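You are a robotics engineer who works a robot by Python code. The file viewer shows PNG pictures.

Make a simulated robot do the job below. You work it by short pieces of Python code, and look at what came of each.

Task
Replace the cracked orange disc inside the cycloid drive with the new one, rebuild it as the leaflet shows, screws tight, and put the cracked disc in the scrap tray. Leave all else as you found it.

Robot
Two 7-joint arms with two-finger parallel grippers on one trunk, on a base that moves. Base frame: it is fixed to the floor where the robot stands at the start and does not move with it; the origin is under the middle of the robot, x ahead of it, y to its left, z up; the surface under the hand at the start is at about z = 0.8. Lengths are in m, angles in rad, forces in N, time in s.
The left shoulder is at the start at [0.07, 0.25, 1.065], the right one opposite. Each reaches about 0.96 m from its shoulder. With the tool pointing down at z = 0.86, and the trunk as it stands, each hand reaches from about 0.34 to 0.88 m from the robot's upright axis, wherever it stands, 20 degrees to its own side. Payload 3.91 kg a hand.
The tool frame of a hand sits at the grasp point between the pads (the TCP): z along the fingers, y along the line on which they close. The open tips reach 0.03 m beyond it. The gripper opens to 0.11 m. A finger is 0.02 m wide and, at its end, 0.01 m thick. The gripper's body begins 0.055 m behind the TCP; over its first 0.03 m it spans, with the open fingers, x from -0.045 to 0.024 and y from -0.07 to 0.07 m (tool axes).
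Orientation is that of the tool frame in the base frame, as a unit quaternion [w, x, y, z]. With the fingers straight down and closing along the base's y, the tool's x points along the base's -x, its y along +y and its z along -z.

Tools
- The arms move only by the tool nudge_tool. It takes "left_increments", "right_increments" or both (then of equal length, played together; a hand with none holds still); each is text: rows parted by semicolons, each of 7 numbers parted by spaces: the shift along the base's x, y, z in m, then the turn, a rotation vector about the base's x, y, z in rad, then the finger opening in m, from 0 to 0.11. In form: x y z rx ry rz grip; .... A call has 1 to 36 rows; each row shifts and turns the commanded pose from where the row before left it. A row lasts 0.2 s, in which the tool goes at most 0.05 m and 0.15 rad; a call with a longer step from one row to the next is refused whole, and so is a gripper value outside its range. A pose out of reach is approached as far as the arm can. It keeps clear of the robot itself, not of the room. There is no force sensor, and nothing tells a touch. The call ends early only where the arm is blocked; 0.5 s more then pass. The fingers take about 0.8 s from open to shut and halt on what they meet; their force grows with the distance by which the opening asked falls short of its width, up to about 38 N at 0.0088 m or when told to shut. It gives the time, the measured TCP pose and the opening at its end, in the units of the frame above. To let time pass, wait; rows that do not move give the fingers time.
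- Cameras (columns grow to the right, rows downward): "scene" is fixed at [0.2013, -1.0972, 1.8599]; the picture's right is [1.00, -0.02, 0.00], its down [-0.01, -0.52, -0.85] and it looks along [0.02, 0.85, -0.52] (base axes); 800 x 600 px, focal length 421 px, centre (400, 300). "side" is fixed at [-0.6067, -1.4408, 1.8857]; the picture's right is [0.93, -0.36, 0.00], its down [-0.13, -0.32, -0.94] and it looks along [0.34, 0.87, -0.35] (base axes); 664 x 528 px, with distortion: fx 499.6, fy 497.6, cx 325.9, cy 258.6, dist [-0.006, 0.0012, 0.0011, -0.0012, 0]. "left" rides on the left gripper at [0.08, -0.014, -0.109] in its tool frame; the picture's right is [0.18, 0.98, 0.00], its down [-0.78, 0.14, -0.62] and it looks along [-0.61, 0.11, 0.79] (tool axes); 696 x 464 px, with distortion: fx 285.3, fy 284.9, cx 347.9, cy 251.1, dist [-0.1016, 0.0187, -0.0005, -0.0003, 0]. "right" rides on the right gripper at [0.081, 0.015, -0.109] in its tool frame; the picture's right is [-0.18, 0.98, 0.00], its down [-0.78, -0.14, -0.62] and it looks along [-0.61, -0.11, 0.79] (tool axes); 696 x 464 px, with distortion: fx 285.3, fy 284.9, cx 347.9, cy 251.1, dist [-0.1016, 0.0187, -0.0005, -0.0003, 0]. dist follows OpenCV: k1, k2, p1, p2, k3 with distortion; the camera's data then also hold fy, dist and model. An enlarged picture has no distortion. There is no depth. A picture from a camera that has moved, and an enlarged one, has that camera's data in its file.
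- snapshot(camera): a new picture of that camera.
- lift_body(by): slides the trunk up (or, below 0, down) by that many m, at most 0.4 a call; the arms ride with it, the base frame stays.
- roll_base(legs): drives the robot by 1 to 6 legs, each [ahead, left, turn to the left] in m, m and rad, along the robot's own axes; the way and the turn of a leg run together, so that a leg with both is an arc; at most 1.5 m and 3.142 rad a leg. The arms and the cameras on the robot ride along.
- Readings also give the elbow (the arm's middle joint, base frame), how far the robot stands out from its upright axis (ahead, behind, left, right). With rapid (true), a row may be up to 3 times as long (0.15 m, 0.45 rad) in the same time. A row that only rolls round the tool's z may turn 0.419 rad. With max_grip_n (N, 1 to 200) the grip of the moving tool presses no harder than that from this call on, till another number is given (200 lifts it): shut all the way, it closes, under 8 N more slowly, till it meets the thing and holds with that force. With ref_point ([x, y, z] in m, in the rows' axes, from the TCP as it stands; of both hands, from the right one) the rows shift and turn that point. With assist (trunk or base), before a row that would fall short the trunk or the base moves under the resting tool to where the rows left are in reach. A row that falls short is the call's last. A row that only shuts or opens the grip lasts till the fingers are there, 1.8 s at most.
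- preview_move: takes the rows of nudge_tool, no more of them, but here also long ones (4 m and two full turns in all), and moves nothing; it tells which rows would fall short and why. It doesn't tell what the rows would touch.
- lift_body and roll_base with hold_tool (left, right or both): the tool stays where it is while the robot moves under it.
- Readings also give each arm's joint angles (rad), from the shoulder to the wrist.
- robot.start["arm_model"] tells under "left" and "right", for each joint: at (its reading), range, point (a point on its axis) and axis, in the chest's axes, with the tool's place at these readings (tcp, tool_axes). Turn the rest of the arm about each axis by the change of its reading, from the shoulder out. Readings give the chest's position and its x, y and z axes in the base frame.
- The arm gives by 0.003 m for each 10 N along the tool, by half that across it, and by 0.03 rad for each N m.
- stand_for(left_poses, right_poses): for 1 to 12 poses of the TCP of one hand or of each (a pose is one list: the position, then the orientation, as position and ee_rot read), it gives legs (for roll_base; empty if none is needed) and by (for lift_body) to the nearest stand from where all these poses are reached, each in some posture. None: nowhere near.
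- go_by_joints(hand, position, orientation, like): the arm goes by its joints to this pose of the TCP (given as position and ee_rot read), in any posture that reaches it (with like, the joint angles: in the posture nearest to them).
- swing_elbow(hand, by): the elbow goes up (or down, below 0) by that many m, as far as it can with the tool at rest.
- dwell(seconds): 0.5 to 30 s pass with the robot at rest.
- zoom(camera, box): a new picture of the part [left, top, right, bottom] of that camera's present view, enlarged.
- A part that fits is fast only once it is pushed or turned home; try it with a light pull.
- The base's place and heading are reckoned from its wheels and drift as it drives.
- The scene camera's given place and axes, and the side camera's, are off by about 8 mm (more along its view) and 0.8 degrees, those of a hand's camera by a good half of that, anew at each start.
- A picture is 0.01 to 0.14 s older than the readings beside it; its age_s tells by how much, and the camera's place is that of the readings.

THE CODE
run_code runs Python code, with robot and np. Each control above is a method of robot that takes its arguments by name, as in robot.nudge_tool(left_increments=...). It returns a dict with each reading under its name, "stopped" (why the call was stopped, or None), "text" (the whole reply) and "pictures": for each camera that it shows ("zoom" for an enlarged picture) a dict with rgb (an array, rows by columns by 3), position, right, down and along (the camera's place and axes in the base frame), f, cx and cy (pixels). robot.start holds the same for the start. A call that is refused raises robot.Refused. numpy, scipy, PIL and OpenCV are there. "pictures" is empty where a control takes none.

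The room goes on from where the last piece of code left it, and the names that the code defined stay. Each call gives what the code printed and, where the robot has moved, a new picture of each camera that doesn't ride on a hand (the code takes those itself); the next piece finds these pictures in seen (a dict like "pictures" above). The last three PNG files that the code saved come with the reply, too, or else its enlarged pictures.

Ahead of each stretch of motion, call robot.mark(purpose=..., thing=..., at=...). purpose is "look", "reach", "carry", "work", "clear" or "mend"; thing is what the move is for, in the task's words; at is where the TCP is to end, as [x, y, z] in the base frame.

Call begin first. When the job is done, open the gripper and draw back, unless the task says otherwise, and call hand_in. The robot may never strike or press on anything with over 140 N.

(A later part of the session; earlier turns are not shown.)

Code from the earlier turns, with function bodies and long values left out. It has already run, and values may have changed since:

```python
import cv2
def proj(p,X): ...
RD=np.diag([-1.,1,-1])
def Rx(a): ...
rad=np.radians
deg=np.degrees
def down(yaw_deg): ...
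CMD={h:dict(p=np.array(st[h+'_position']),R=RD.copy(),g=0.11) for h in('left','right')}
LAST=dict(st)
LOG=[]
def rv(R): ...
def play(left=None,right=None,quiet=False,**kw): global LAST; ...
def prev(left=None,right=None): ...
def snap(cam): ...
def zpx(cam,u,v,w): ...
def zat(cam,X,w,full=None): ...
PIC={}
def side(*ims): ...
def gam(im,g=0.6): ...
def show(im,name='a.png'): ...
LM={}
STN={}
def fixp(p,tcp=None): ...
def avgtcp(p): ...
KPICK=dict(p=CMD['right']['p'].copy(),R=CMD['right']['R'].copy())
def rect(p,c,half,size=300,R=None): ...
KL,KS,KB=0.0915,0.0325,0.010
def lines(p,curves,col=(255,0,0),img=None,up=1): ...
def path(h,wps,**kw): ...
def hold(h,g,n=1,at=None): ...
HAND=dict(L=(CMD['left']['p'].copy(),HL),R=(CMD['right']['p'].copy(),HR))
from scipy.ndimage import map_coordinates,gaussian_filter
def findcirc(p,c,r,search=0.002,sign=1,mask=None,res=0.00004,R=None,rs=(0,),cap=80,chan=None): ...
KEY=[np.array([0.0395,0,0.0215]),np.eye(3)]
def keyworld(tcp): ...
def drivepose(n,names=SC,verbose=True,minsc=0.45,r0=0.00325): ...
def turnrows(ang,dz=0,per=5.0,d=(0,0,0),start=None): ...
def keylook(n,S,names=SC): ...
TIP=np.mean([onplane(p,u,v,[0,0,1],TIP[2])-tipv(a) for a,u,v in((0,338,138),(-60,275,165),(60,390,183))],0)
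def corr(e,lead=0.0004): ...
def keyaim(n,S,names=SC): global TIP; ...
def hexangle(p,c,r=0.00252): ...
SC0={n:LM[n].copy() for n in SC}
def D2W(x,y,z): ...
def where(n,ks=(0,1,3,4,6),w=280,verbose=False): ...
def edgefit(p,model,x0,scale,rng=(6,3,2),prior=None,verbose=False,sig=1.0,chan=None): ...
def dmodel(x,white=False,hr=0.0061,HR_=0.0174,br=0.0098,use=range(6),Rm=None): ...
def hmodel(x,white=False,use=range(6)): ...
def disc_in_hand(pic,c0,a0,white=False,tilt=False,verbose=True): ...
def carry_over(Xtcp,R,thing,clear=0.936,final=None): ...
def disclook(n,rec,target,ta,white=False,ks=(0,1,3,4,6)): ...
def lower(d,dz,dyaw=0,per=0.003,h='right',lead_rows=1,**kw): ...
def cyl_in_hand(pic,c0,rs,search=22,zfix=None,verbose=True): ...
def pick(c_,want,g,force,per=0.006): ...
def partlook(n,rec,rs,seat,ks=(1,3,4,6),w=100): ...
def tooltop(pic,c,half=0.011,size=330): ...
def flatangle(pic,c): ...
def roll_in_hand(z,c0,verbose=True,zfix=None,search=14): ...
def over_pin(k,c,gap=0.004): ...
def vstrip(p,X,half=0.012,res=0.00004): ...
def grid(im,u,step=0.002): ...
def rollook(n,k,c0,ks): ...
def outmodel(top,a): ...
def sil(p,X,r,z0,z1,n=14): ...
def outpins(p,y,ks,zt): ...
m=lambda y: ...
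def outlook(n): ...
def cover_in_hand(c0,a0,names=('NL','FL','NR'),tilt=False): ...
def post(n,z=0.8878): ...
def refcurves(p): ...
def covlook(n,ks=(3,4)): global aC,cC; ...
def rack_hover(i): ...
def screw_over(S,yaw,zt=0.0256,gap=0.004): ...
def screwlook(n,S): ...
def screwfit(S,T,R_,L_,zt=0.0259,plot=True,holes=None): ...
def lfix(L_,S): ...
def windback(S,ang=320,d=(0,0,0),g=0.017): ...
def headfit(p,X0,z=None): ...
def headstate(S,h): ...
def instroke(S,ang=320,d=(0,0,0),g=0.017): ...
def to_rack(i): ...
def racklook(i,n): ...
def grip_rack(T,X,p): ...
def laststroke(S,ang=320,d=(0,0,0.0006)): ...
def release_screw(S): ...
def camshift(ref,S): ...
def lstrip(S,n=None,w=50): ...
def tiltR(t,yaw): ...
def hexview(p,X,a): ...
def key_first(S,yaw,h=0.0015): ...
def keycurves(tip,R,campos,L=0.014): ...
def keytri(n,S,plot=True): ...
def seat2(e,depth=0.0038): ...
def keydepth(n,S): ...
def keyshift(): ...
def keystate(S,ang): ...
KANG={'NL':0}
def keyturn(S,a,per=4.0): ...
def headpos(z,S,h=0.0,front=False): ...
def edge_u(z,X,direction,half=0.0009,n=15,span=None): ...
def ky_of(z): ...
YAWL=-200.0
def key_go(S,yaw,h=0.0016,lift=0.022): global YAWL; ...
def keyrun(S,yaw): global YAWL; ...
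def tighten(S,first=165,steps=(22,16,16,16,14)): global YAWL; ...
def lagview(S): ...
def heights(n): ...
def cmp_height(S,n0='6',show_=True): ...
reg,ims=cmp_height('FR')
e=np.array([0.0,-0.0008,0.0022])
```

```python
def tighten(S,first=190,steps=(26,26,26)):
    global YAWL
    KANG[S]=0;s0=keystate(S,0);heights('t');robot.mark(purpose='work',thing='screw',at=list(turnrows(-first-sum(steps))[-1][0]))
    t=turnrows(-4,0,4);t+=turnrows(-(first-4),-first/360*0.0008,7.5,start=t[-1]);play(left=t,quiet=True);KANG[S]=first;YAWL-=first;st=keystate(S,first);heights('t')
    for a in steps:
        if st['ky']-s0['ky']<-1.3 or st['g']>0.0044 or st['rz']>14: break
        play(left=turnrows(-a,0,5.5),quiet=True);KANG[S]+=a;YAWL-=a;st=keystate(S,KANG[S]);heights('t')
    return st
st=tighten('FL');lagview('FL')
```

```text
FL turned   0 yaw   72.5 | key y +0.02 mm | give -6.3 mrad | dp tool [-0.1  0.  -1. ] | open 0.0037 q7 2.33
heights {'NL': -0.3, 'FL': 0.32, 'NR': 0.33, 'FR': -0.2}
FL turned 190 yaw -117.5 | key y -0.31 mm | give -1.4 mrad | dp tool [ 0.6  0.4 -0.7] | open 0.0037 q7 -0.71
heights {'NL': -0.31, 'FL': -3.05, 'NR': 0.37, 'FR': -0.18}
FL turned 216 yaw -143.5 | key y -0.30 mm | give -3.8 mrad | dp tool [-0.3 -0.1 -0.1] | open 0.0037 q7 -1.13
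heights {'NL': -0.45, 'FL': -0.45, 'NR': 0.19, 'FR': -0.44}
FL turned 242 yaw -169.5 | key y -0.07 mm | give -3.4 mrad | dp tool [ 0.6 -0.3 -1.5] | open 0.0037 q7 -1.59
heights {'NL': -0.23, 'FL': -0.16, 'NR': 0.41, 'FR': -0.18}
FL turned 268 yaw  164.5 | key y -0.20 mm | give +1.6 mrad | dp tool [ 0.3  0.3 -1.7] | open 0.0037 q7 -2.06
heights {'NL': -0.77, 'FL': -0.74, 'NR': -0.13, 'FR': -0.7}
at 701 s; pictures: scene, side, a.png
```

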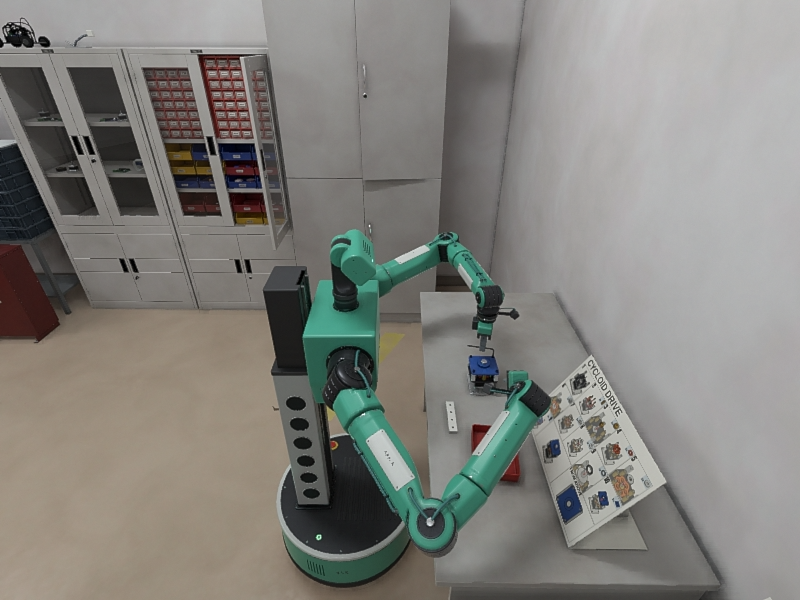

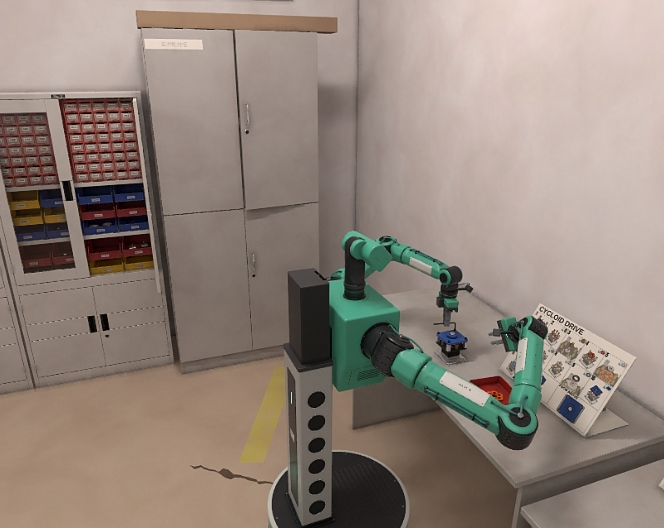

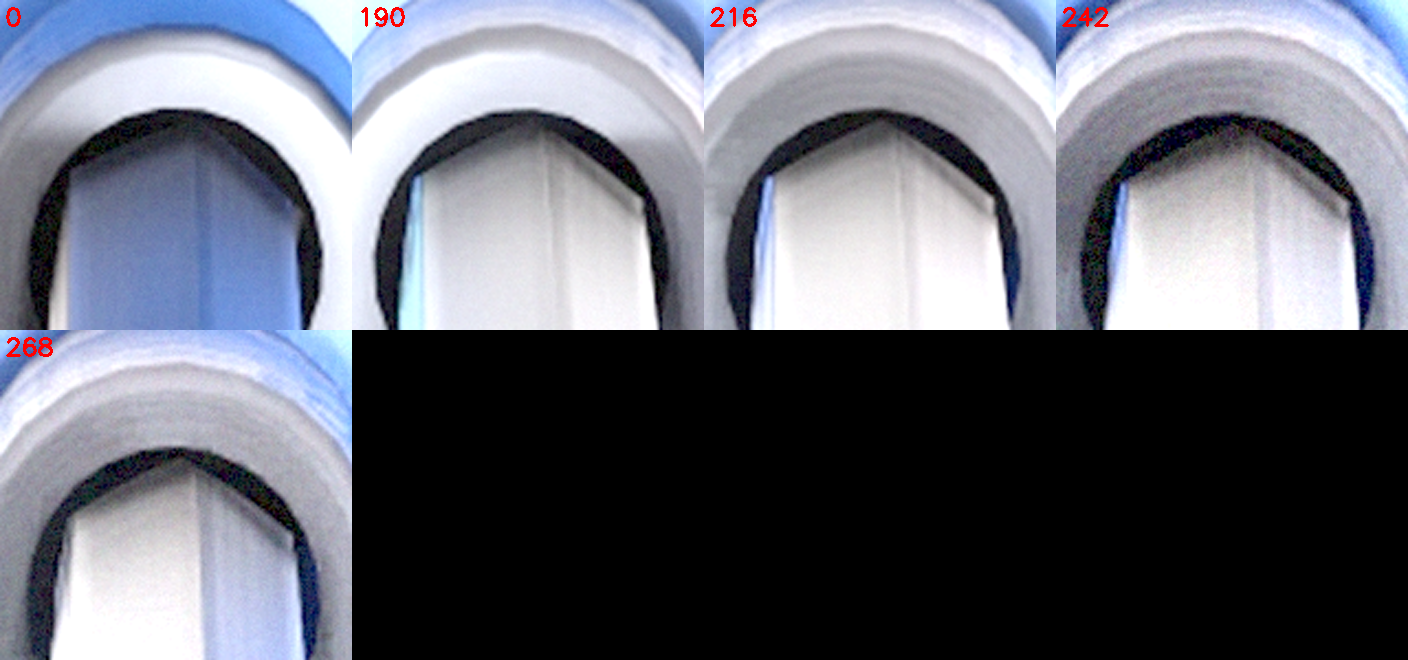

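```python
LM['FL']=SC0['FL'].copy();KOFF=np.array([-0.0033,-0.0024,0.0013]);print(YAWL)
keyrun('NR',79,)
e=keyaim('125','NR');e=keytri('125','NR')
```

```text
-195.5
left t=710.6 pos [0.4768 0.0402 0.957 ] err mm [-3.8 -1.8  2.9] rot mrad [  2.   1. -11.] open 0.0037 q [2.363, 0.26, -2.243, 1.967, 2.232, -1.004, 2.608]
tip moved [-0.22  0.13  0.  ] 0.86
tip-socket mm [-0.87  1.51  2.61] true-cmd [-4.09 -1.13  2.31] rot [ -0.8   1.6 -10.9] yaw 78.4
L [-0.5 -1. ] 0.85 [0.  0.5] 0.79 | R [0.5 7. ] 0.59 [ 5.  -1.5] 0.79 | tip-socket [-0.88  1.4   3.14] res [0.3 0.  0.1 0.5]
at 711 s; pictures: scene, side, a.png
```

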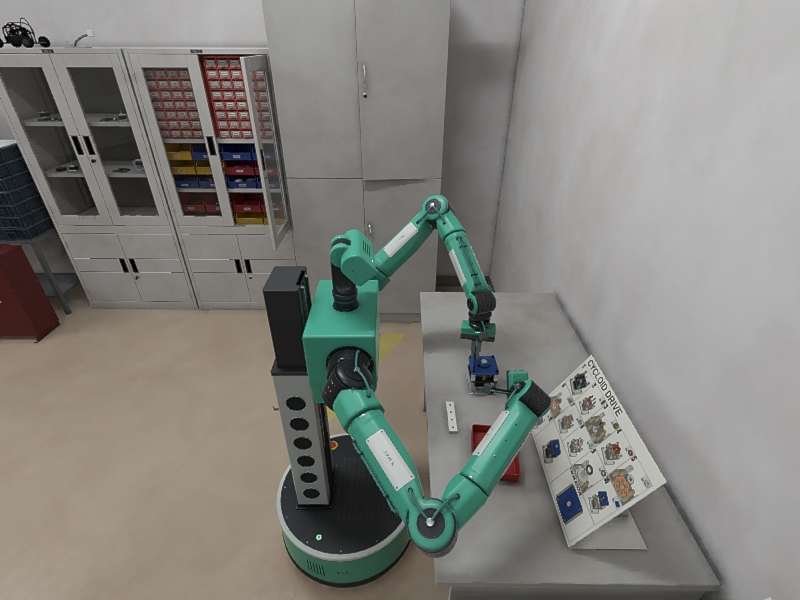

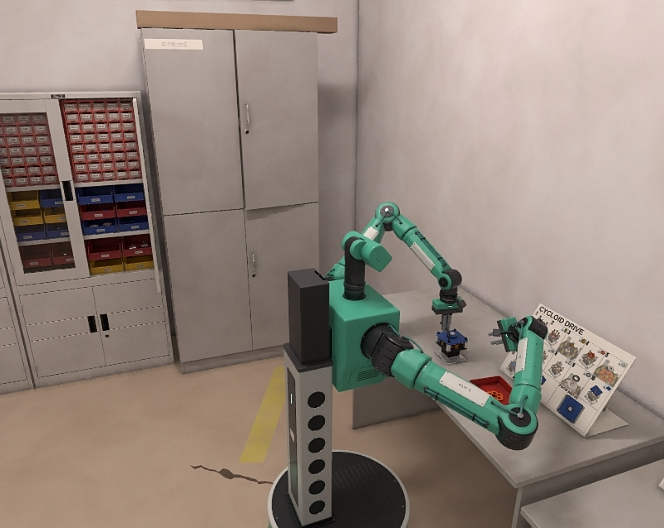

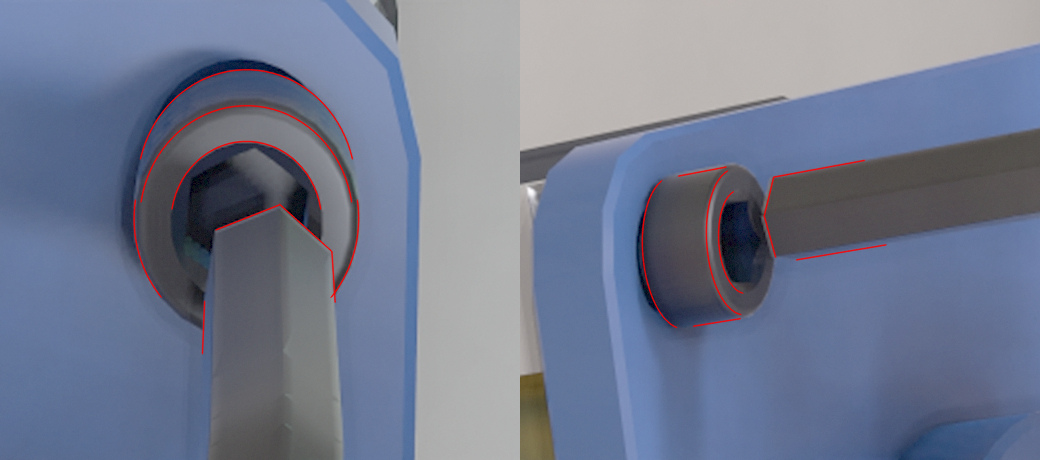

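```python
d=corr(e[:2],0.0002);c=CMD['left']
play(left=[(c['p']+[d[0],d[1],-0.0006],c['R'],0),(c['p']+[d[0],d[1],-0.0016],c['R'],0)])
e=keyaim('126','NR');e=keytri('126','NR')
if np.linalg.norm(e[:2])<0.001:
    seat2(e,0.0036);e2=keylook('127','NR')
```

```text
left t=711.4 pos [0.478  0.0397 0.9555] err mm [-3.3 -1.1  3. ] rot mrad [  2.   1. -11.] open 0.0037 q [2.358, 0.255, -2.243, 1.96, 2.231, -1.002, 2.608]
tip moved [ 0.35 -0.11  0.  ] 0.87
tip-socket mm [ 0.59 -0.91  0.84] true-cmd [-3.35 -1.99  2.14] rot [-1.4  1.1 -9.8] yaw 78.4
L [-2.5 -4.5] 0.83 [ 2.5 13. ] 0.9 | R [-5.  5.] 0.57 [12.  -2.5] 0.84 | tip-socket [ 0.52 -0.61  1.73] res [-0.7 -0.  -0.1 -1. ]
left t=712.9 pos [0.4785 0.0382 0.9501] err mm [-2.4 -3.1  3. ] rot mrad [ -3.   3. -11.] open 0.0037 q [2.349, 0.255, -2.246, 1.963, 2.224, -0.993, 2.609]
tip-socket mm [ 0.27 -0.38 -3.85] true-cmd [-3.3  -1.92  2.78] rot [ -3.6   3.  -11.8] yaw 78.3
at 713 s; pictures: scene, side, a.png
```

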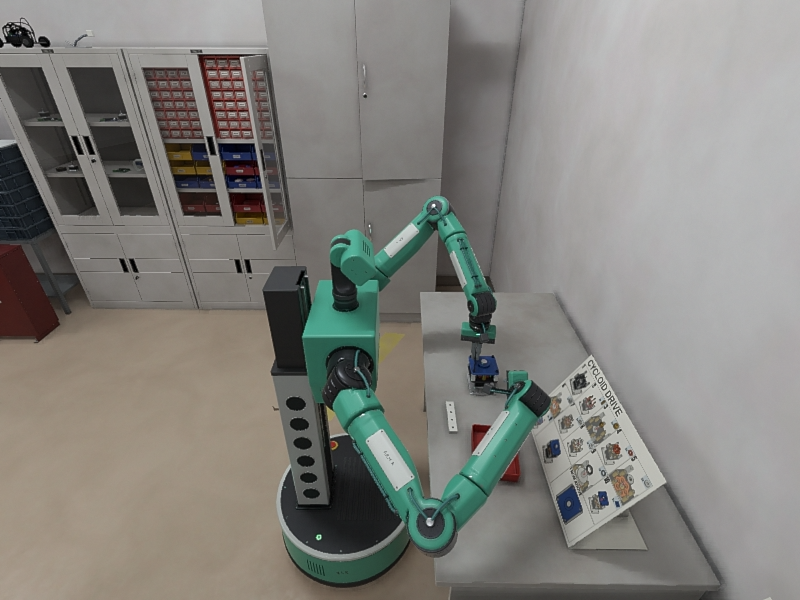

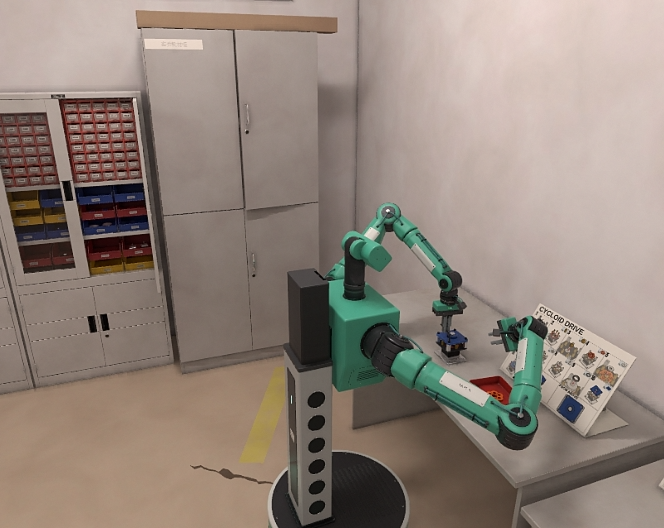

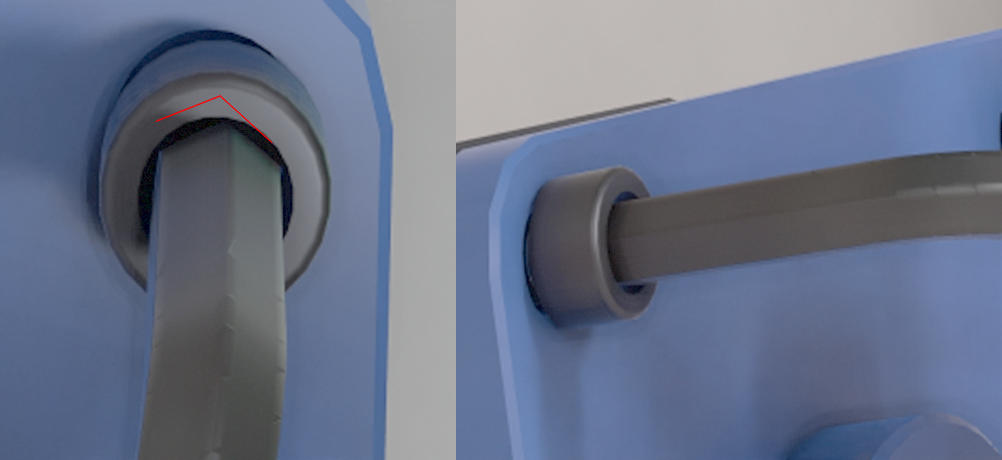

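```python
st=tighten('NR',first=190,steps=(28,28,28));lagview('NR')
print(HAND,KPICK,KEY)
```

```text
NR turned   0 yaw   79.0 | key y +0.19 mm | give -11.3 mrad | dp tool [ 0.1 -1.1 -1.5] | open 0.0037 q7 2.61
heights {'NL': -1.91, 'FL': -0.36, 'NR': 0.14, 'FR': -0.4}
NR turned 190 yaw -111.0 | key y -0.43 mm | give -9.0 mrad | dp tool [ 0.9 -0.2 -2.2] | open 0.0037 q7 -0.36
heights {'NL': 2.78, 'FL': -0.25, 'NR': 2.59, 'FR': -0.28}
NR turned 218 yaw -139.0 | key y -0.52 mm | give -4.0 mrad | dp tool [ 0.4  0.  -1.9] | open 0.0037 q7 -0.80
heights {'NL': -0.25, 'FL': -0.17, 'NR': -0.23, 'FR': -0.17}
NR turned 246 yaw -167.0 | key y -0.39 mm | give -4.7 mrad | dp tool [ 0.5 -0.4 -2.7] | open 0.0037 q7 -1.27
heights {'NL': -0.45, 'FL': -0.36, 'NR': -0.49, 'FR': -0.43}
NR turned 274 yaw  165.0 | key y -0.31 mm | give -2.8 mrad | dp tool [-0.3 -0.9 -1.2] | open 0.0037 q7 -1.76
heights {'NL': -0.23, 'FL': -0.13, 'NR': -0.31, 'FR': -0.17}
{'L': (array([ 0.491 , -0.021 ,  1.0414]), array([[-1.    ,  0.    ,  0.    ],
       [ 0.    ,  0.8192, -0.5736],
       [ 0.    , -0.5736, -0.8192]])), 'R': (array([ 0.53, -0.06,  1.04]), array([[-1.    ,  0.    ,  0.    ],
       [ 0.    ,  0.5736,  0.8192],
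       [ 0.    ,  0.8192, -0.5736]]))} {'p': array([ 0.4304, -0.5387,  0.8315]), 'R': array([[-0.0612,  0.9981,  0.    ],
       [ 0.9981,  0.0612,  0.    ],
       [ 0.    ,  0.    , -1.    ]])} [array([ 0.0396, -0.0003,  0.0209]), array([[1., 0., 0.],
       [0., 1., 0.],
       [0., 0., 1.]])]
at 723 s; pictures: scene, side, a.png
```

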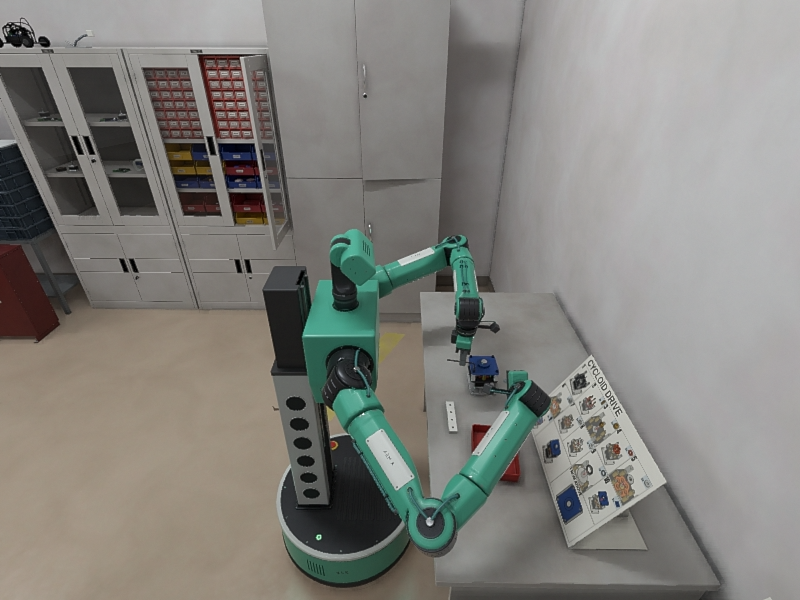

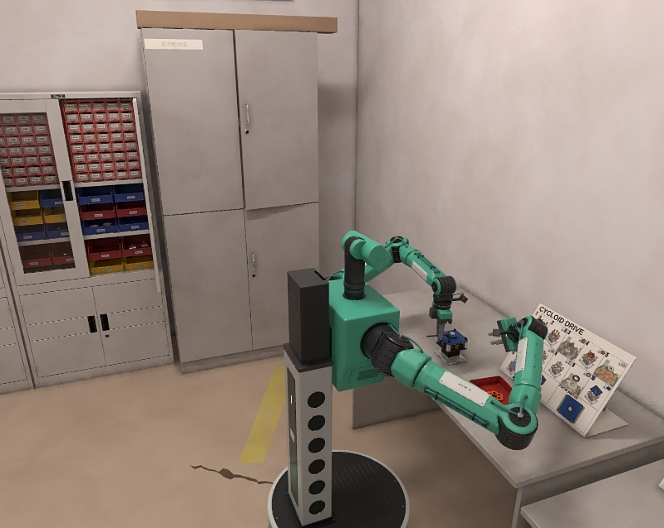

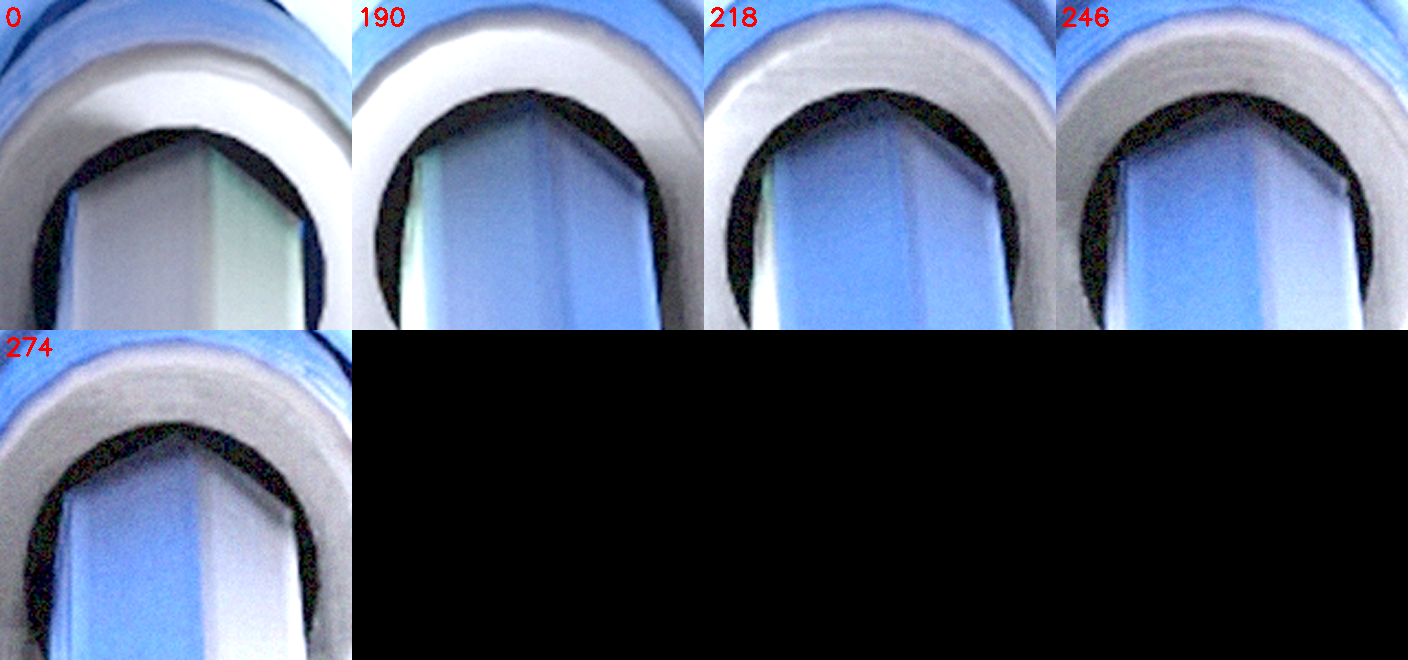

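```python
for i,l in enumerate(LOG[:14]):
    c=l['cmd'];r=l['r']
    print(i,'t',r.get('t'),'| L',np.round(c['left']['p'],4),np.round(deg(rv(c['left']['R']@RD.T)),0),c['left']['g'],r['left_position'],r['left_opening'],'| R',np.round(c['right']['p'],4),np.round(deg(rv(c['right']['R']@RD.T)),0),c['right']['g'],r['right_position'],r['right_opening'])
print(KL,KB,KS,TIP,LAST['left_joint angles'],LAST['right_joint angles'])
ims=[gam(PIC[k]['rgb']) for k in ('R2','R3','R4','L4')]
show(np.vstack([side(ims[0],ims[1]),side(ims[2],ims[3])]))
```

```text
0 t 4.1 | L [0.5426 0.3013 0.9943] [0. 0. 0.] 0.11 [0.5428, 0.2995, 0.9948] 0.1102 | R [ 0.4303 -0.5462  0.93  ] [  0.   0. -87.] 0.04 [0.4289, -0.5478, 0.9304] 0.0401
1 t 5.8 | L [0.5426 0.3013 0.9943] [0. 0. 0.] 0.11 [0.5429, 0.2995, 0.9948] 0.1102 | R [ 0.4297 -0.5387  0.845 ] [  0.   0. -86.] 0.022 [0.4277, -0.5402, 0.8443] 0.0217
2 t 7.6 | L [0.5426 0.3013 0.9943] [0. 0. 0.] 0.11 [0.5428, 0.2995, 0.9948] 0.1102 | R [ 0.4304 -0.5387  0.8315] [  0.   0. -86.] 0.0 [0.4292, -0.5382, 0.8303] 0.0045
3 t 12.2 | L [0.49   0.0042 1.0829] [-35.   0.   0.] 0.03 [0.4896, 0.002, 1.083] 0.0349 | R [ 0.53 -0.06  1.04] [55.  0.  0.] 0.0 [0.5301, -0.0604, 1.0408] 0.0046
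4 t 13.9 | L [ 0.491  -0.021   1.0414] [-35.   0.   0.] 0.0 [0.4894, -0.0246, 1.0406] 0.0037 | R [ 0.53 -0.06  1.04] [55.  0.  0.] 0.0 [0.53, -0.0603, 1.0405] 0.0046
5 t 16.0 | L [ 0.491  -0.021   1.0414] [-35.   0.   0.] 0.0 [0.4896, -0.0244, 1.0406] 0.0037 | R [ 0.53 -0.19  1.  ] [55.  0.  0.] 0.025 [0.5281, -0.1911, 1.0013] 0.0243
6 t 19.6 | L [ 0.4893 -0.0324  0.9656] [  0.   0. -62.] 0.0 [0.4869, -0.0349, 0.9673] 0.0037 | R [ 0.53 -0.19  1.  ] [55.  0.  0.] 0.025 [0.5283, -0.1912, 1.0014] 0.0243
7 t 20.7 | L [ 0.4907 -0.0321  0.9534] [  0.   0. -62.] 0.0 [0.488, -0.0341, 0.9557] 0.0037 | R [ 0.53 -0.19  1.  ] [55.  0.  0.] 0.025 [0.5283, -0.1912, 1.0014] 0.0243
8 t 21.2 | L [ 0.492  -0.0322  0.9528] [  0.   0. -62.] 0.0 [0.4904, -0.0347, 0.9531] 0.0037 | R [ 0.53 -0.19  1.  ] [55.  0.  0.] 0.025 [0.5284, -0.1912, 1.0013] 0.0243
9 t 22.0 | L [ 0.491  -0.0323  0.9522] [  0.   0. -62.] 0.0 [0.4878, -0.0352, 0.9521] 0.0037 | R [ 0.53 -0.19  1.  ] [55.  0.  0.] 0.025 [0.5283, -0.1912, 1.0014] 0.0243
10 t 23.1 | L [ 0.4915 -0.0324  0.9492] [  0.   0. -62.] 0.0 [0.489, -0.0341, 0.9517] 0.0037 | R [ 0.53 -0.19  1.  ] [55.  0.  0.] 0.025 [0.5283, -0.1912, 1.0014] 0.0243
11 t 24.4 | L [ 0.5022 -0.0238  0.9488] [  0.   0. -42.] 0.0 [0.4994, -0.027, 0.9502] 0.0037 | R [ 0.53 -0.19  1.  ] [55.  0.  0.] 0.025 [0.5282, -0.1912, 1.0015] 0.0243
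12 t 26.8 | L [0.5071 0.0213 0.9488] [-0.  0. 28.] 0.0 [0.5052, 0.0187, 0.9498] 0.0037 | R [ 0.53 -0.19  1.  ] [55.  0.  0.] 0.025 [0.5279, -0.191, 1.001] 0.0243
13 t 30.4 | L [ 0.5697 -0.0347  0.9536] [  0.   0. -62.] 0.0 [0.5684, -0.0364, 0.956] 0.0037 | R [ 0.53 -0.19  1.  ] [55.  0.  0.] 0.025 [0.5283, -0.1912, 1.0014] 0.0243
0.0915 0.01 0.0325 [ 0.0406 -0.0003  0.0534] [1.838, 0.386, -1.639, 2.046, 1.806, -1.484, -1.765] [1.122, 1.023, -0.873, 1.936, -1.037, 1.215, -2.339]
at 723 s; pictures: a.png
```

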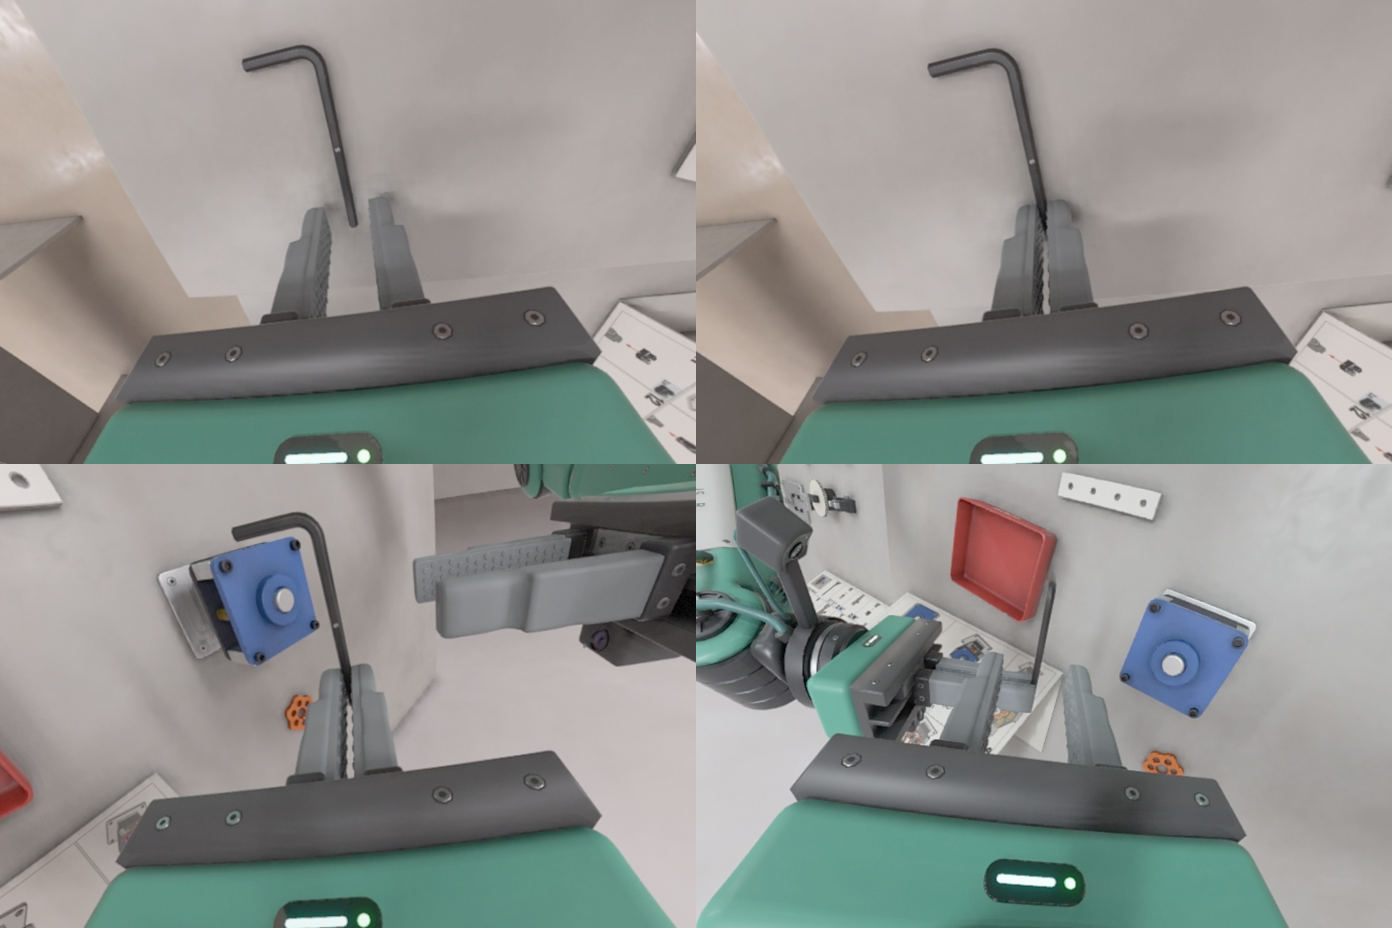

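```python
LM['NR']=SC0['NR'].copy();print(YAWL)
back=turnrows(4,0,2);y0=YAWL+4;P0,R0b=back[-1][0],back[-1][1]
sl=back+path('left',[(P0+[0,0,0.008],None,0)],v=0.004,ease=False,start=(P0,R0b,0))
PL,RLh=HAND['L']
sl+=path('left',[(P0+[0.003,0,0.035],down(y0+15),0),([0.465,0.015,1.02],down(y0*0.5),0),([0.487,0.0,1.04],Rx(rad(-20))@down(-20),0),(PL,RLh,0)],v=0.025,w=0.145,blend=0.012,start=sl[-1])
PR,RRh=HAND['R'];pre=PR-RRh[:,2]*0.03
sr=path('right',[(pre,RRh,0.026)],v=0.025)
print(len(sl),len(sr))
sr=hold('right',CMD['right']['g'],max(len(sl)-3,0))+sr
print(len(sr));r=prev(left=(sl+[sl[-1]]*9)[:len(sr)][1::2],right=sr[1::2])
```

```text
-195
31 7
35
every row is in reach
at 723 s; pictures: scene, side
```

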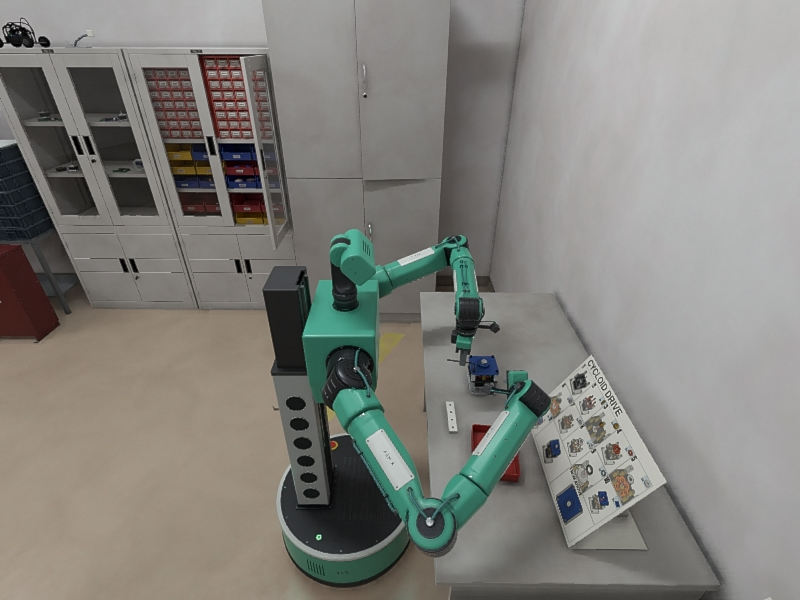

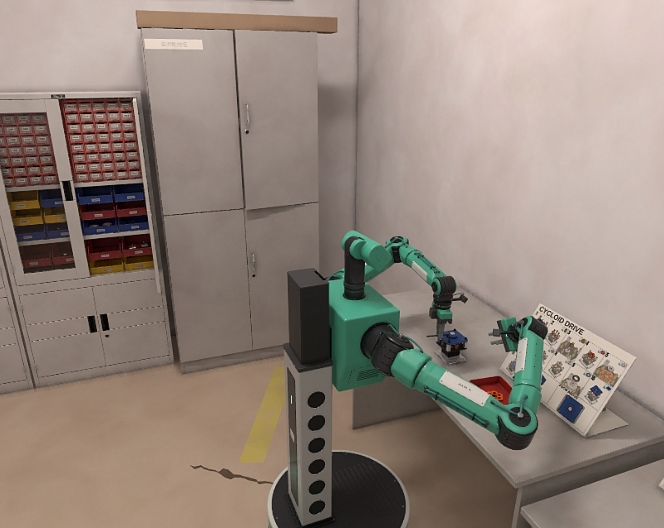

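```python
robot.mark(purpose='carry',thing='hex key',at=list(PL))
play(left=sl,right=sr)
PIC['L128']=fl=snap('left');PIC['R128']=fr=snap('right');TL=avgtcp(fl);TR=avgtcp(fr)
kw=keyworld(TL);ax=[TL[0]+TL[1]@(KEY[0]+[x,0,0]) for x in(-KL,-KL+0.02,-0.01)]
print([np.round(TR[1].T@(a-TR[0])*1e3,1) for a in ax])
zr=zpx('right',345,190,300);zl=zpx('left',345,190,300)
show(np.vstack([side(lines(fixp(zl),kw),lines(fixp(zr),kw)),side(gam(zat('left',D2W(0,0,0.89),170,fixp(fl))['rgb']),gam(zat('right',D2W(0,0,0.88),170,fixp(fr))['rgb']))]))
```

```text
left t=730.8 pos [ 0.4892 -0.0212  1.0443] err mm [-1.8 -0.2  2.9] rot mrad [  2.  -1. -10.] open 0.0037 q [2.145, 0.531, -1.88, 1.951, 2.239, -0.82, 1.196]
right t=730.8 pos [ 0.5308 -0.0852  1.061 ] err mm [ 0.8 -0.6  3.8] rot mrad [-1. -3.  5.] open 0.0262 q [1.299, 0.782, -0.927, 1.936, -1.171, 1.19, -2.044]
[array([-9.7,  1.2, 61.7]), array([10.3,  1.4, 62. ]), array([71.8,  2.2, 62.8])]
at 731 s; pictures: scene, side, a.png
```

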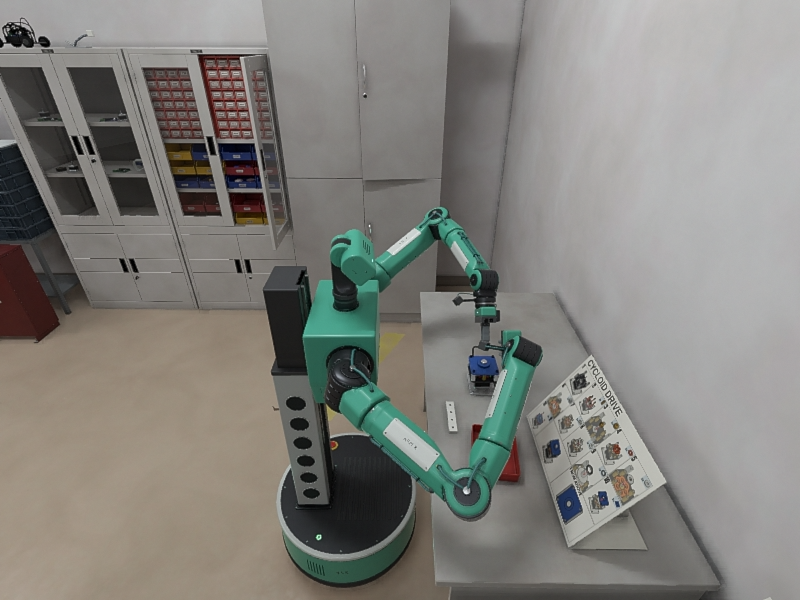

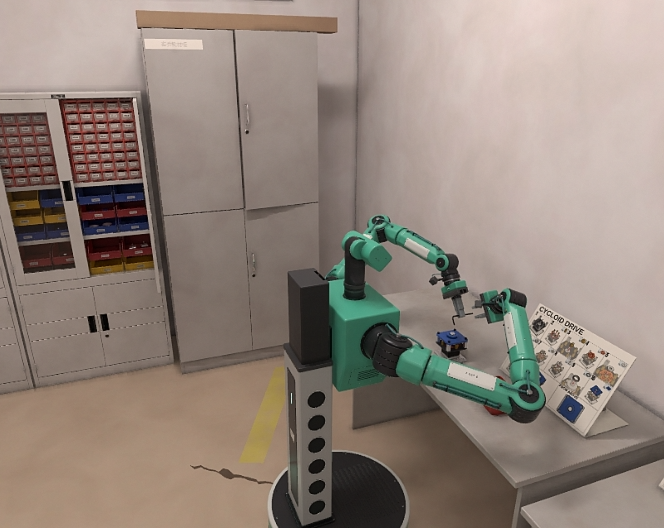

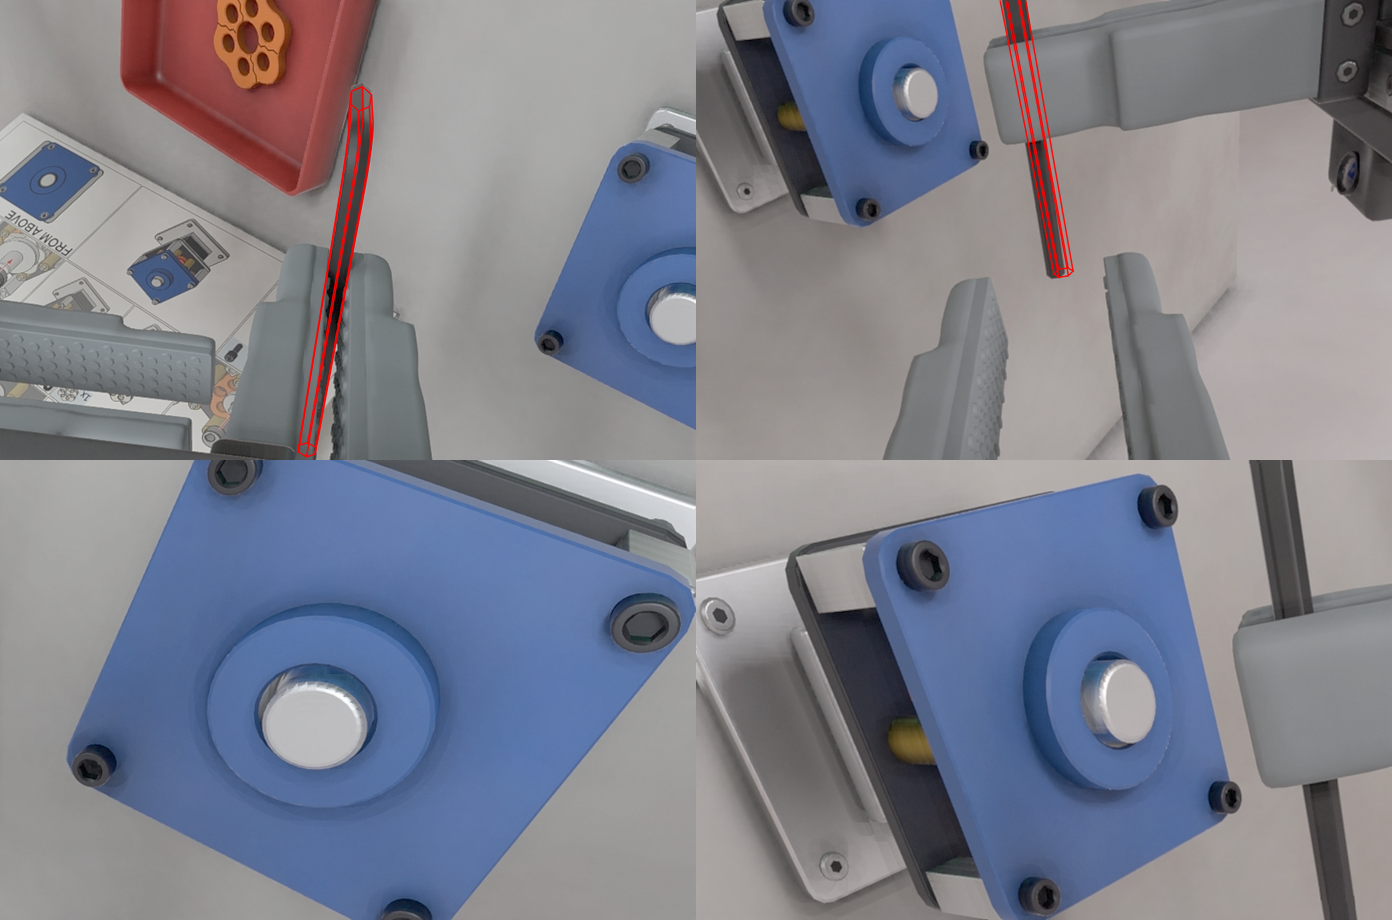

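```python
T=drivepose('L128',verbose=True);z=fixp(zat('left',D2W(0,0,0.9),110,fixp(fl,T)),T)
for r,zz in((0.0215,0.9030),(0.0085,0.908)):
    c,rr,sc=findcirc(z,D2W(0,0,zz),r,0.002,sign=0,res=0.00008,rs=(-0.0004,-0.0002,0,0.0002,0.0004));print(r,np.round((c-D2W(0,0,zz))*1e3,2),round(rr*1e3,2),round(sc,2))
for S in SC0:
    if 'L128'+S in PIC: print(S,hexangle(fixp(PIC['L128'+S],T),SC0[S]),end='; ')
d=TR[1]@np.array([0.0003,0.0004,0.0617-0.0272]);tgt=CMD['right']['p']+d
robot.mark(purpose='reach',thing='hex key',at=list(tgt))
play(right=path('right',[(tgt,None,0.026)],v=0.009))
PIC['L129']=fl=snap('left');PIC['R129']=fr=snap('right');TL=avgtcp(fl);TR=avgtcp(fr)
kw=keyworld(TL);ax=[TL[0]+TL[1]@(KEY[0]+[x,0,0]) for x in(-KL,-KL+0.02,-0.01)]
print([np.round(TR[1].T@(a-TR[0])*1e3,1) for a in ax])
zr=zpx('right',345,200,160);zl=zpx('left',335,240,160)
show(side(gam(zl['rgb']),lines(fixp(zr),kw)))
```

```text
NL [-0.13  0.51  0.  ] 0.9;   NR [-0.05  0.49  0.  ] 0.92;   FL [-0.09  0.49  0.  ] 0.62;   FR [-0.06  0.43  0.  ] 0.64; res [-0.4  0.2 -0.1 -0.6  0.1  0.2  0.4  0.1] vs cmd [-1.86 -0.94  2.3 ] [  1.9  -1.1 -10.4]
0.0215 [-0.02 -0.84  0.  ] 21.9 0.81
0.0085 [ 1.28 -0.18  0.  ] 8.9 0.55
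NL 47.5; NR 53.0; FL 53.0; FR 44.5; right t=732.4 pos [ 0.5312 -0.0578  1.0415] err mm [ 1.7 -1.7  3.8] rot mrad [-1. -4.  7.] open 0.0262 q [1.283, 0.733, -0.963, 1.946, -1.237, 1.145, -2.012]
[array([-10.2,   0.9,  27.5]), array([ 9.8,  1.1, 27.8]), array([71.3,  1.9, 28.7])]
at 732 s; pictures: scene, side, a.png
```

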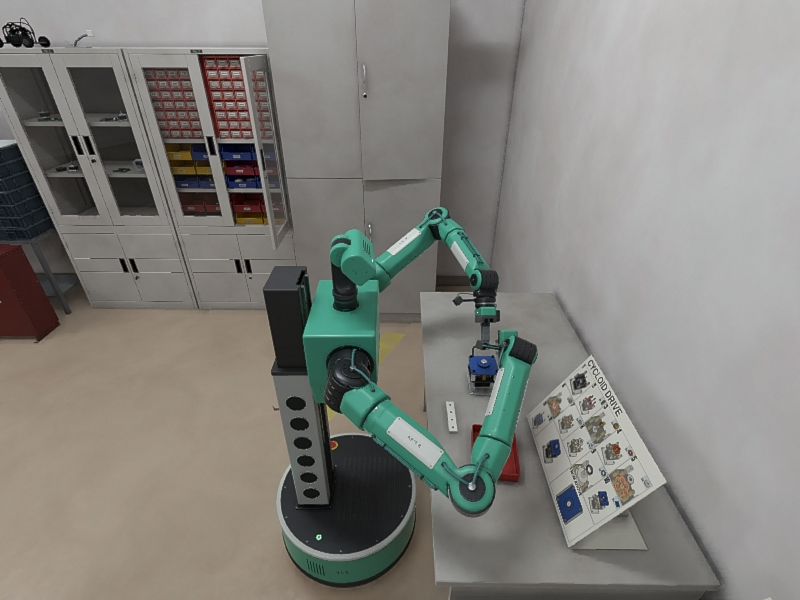

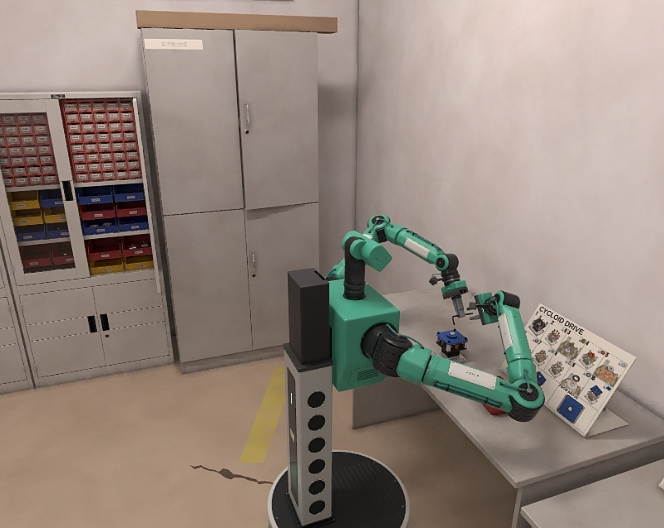

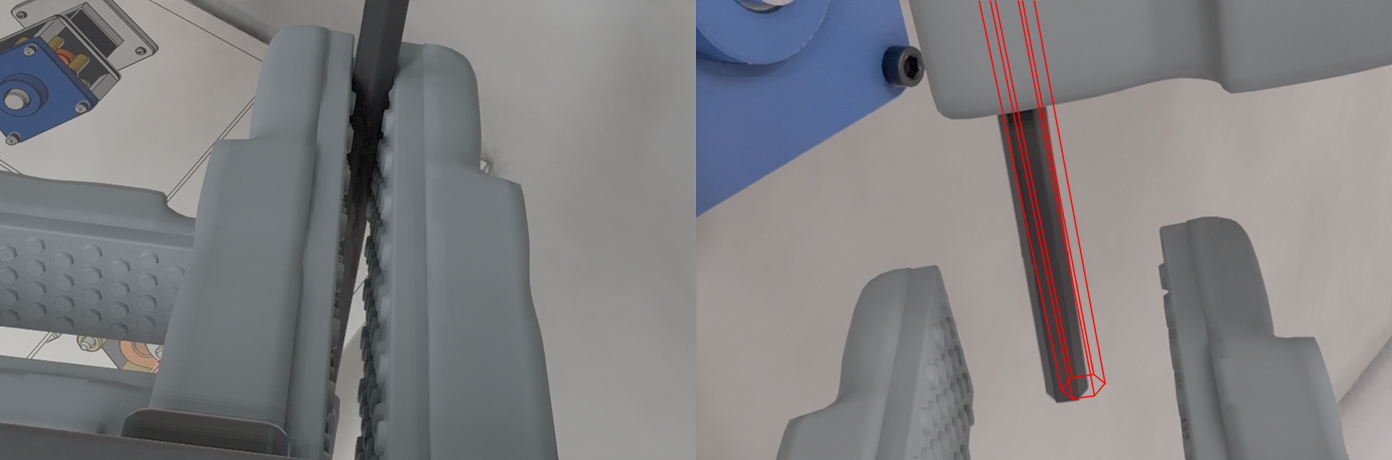

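```python
tgt=CMD['right']['p']+TR[1]@np.array([0,-0.0008,0.0005])
play(right=[(tgt,RRh,0.026),(tgt,RRh,0)],max_grip_n=25)
zr=zpx('right',345,200,160);print(LAST['left_opening'],LAST['right_opening'])
T=STN[('left',PIC['L128']['k'])];
fl=snap('left');PIC['L130']=fl;T=drivepose('L130',verbose=False);z=fixp(zat('left',D2W(0,0,0.905),70,fixp(fl,T)),T)
im=np.ascontiguousarray(gam(rect(z,D2W(0,0,0.908),0.016,460)))
for r in (0.0085,0.009,0.010): cv2.circle(im,(230,230),int(round(r/0.016*230)),(255,0,0),1,cv2.LINE_AA)
show(side(gam(zr['rgb']),im))
```

```text
right t=734.4 pos [ 0.5324 -0.0565  1.0404] err mm [ 2.8 -0.3  3.6] rot mrad [0. 1. 3.] open 0.0048 q [1.281, 0.735, -0.965, 1.948, -1.241, 1.141, -2.005]
0.0037 0.0048
at 734 s; pictures: scene, side, a.png
```

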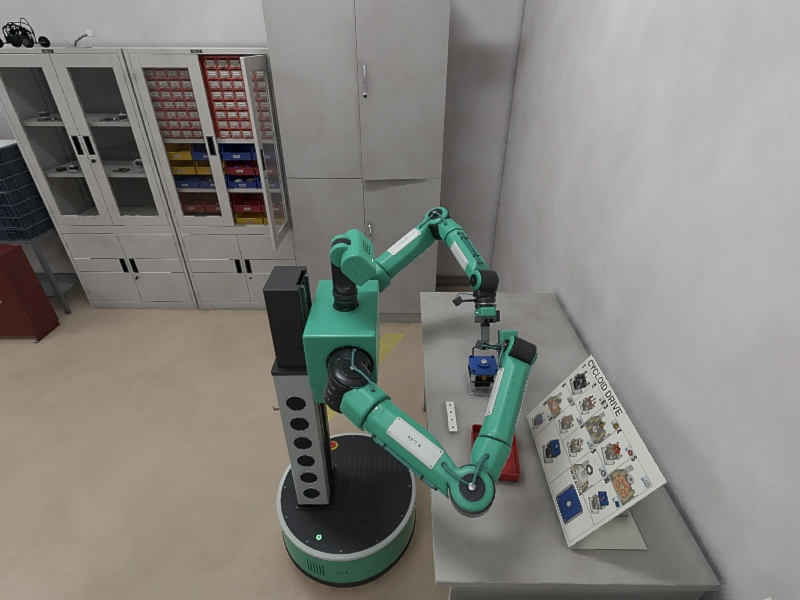

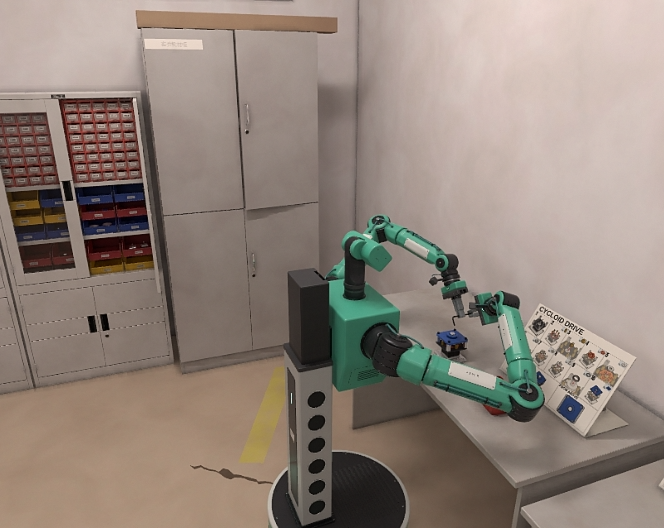

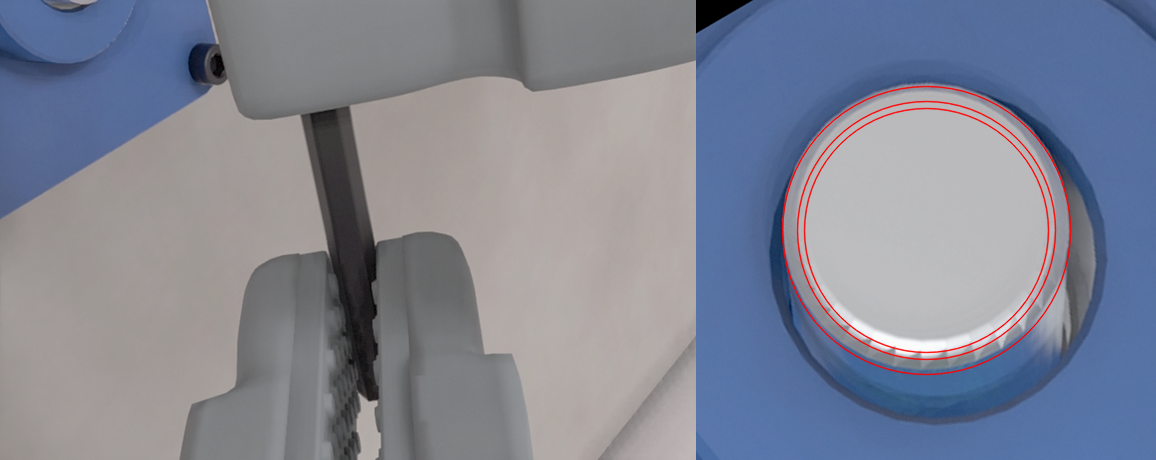

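```python
cl=CMD['left'];robot.mark(purpose='clear',thing='hex key',at=list(cl['p']-cl['R'][:,2]*0.05))
play(left=[(cl['p'],cl['R'],0.03)],quiet=True)
print(LAST['left_opening'],LAST['right_opening'])
pl=cl['p']-cl['R'][:,2]*0.045
sl=path('left',[(pl,None,0.03),([0.51,0.12,1.08],Rx(rad(-20))@RD,0.11),([0.5426,0.3013,1.0],RD,0.11)],v=0.03,blend=0.02)
cr=CMD['right'];RK_=KPICK['R'];PK=np.array([0.4288,-0.5405,0.838])
sr=path('right',[(cr['p']+[0,-0.05,0.0],None,0),([0.48,-0.33,0.99],Rx(rad(20))@down(-55),0),([PK[0],PK[1],0.90],RK_,0),(PK+[0,0,0.012],RK_,0)],v=0.04,blend=0.025)+[(PK+[0,0,0.004],RK_,0),(PK,RK_,0)]
sr=hold('right',0,3)+sr;print(len(sl),len(sr))
r=prev(left=(sl+[sl[-1]]*30)[:len(sr)],right=sr)
assert 'every row is in reach' in r['text']
robot.mark(purpose='carry',thing='hex key',at=list(PK-[0,0,0.008]))
play(left=sl,right=sr)
PIC['R131']=fr=snap('right');TR=avgtcp(fr);print(TR[0])
pts=[LM[k] for k in('kE','kS','kA','kB','k5')]
p=fixp(fr);im=gam(p['rgb']).copy()
for X in pts: cv2.circle(im,tuple(np.round(proj(p,X)[0]).astype(int)),3,(255,0,0),-1)
show(side(im,gam(PIC['R3']['rgb'])))
```

```text
0.0296 0.0047
14 24
every row is in reach
left t=740.5 pos [0.5415 0.2986 1.0028] err mm [-1.1 -2.7  2.8] rot mrad [ 4.  4. -8.] open 0.1097 q [2.274, 0.915, -2.149, 1.88, 1.962, -1.464, 0.812]
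right t=740.5 pos [ 0.4299 -0.5415  0.8401] err mm [ 1.1 -1.   2.1] rot mrad [3. 3. 4.] open 0.0047 q [1.086, 1.613, -1.197, 1.962, -1.592, 1.457, -1.285]
[ 0.4293 -0.5422  0.841 ]
at 740 s; pictures: scene, side, a.png
```

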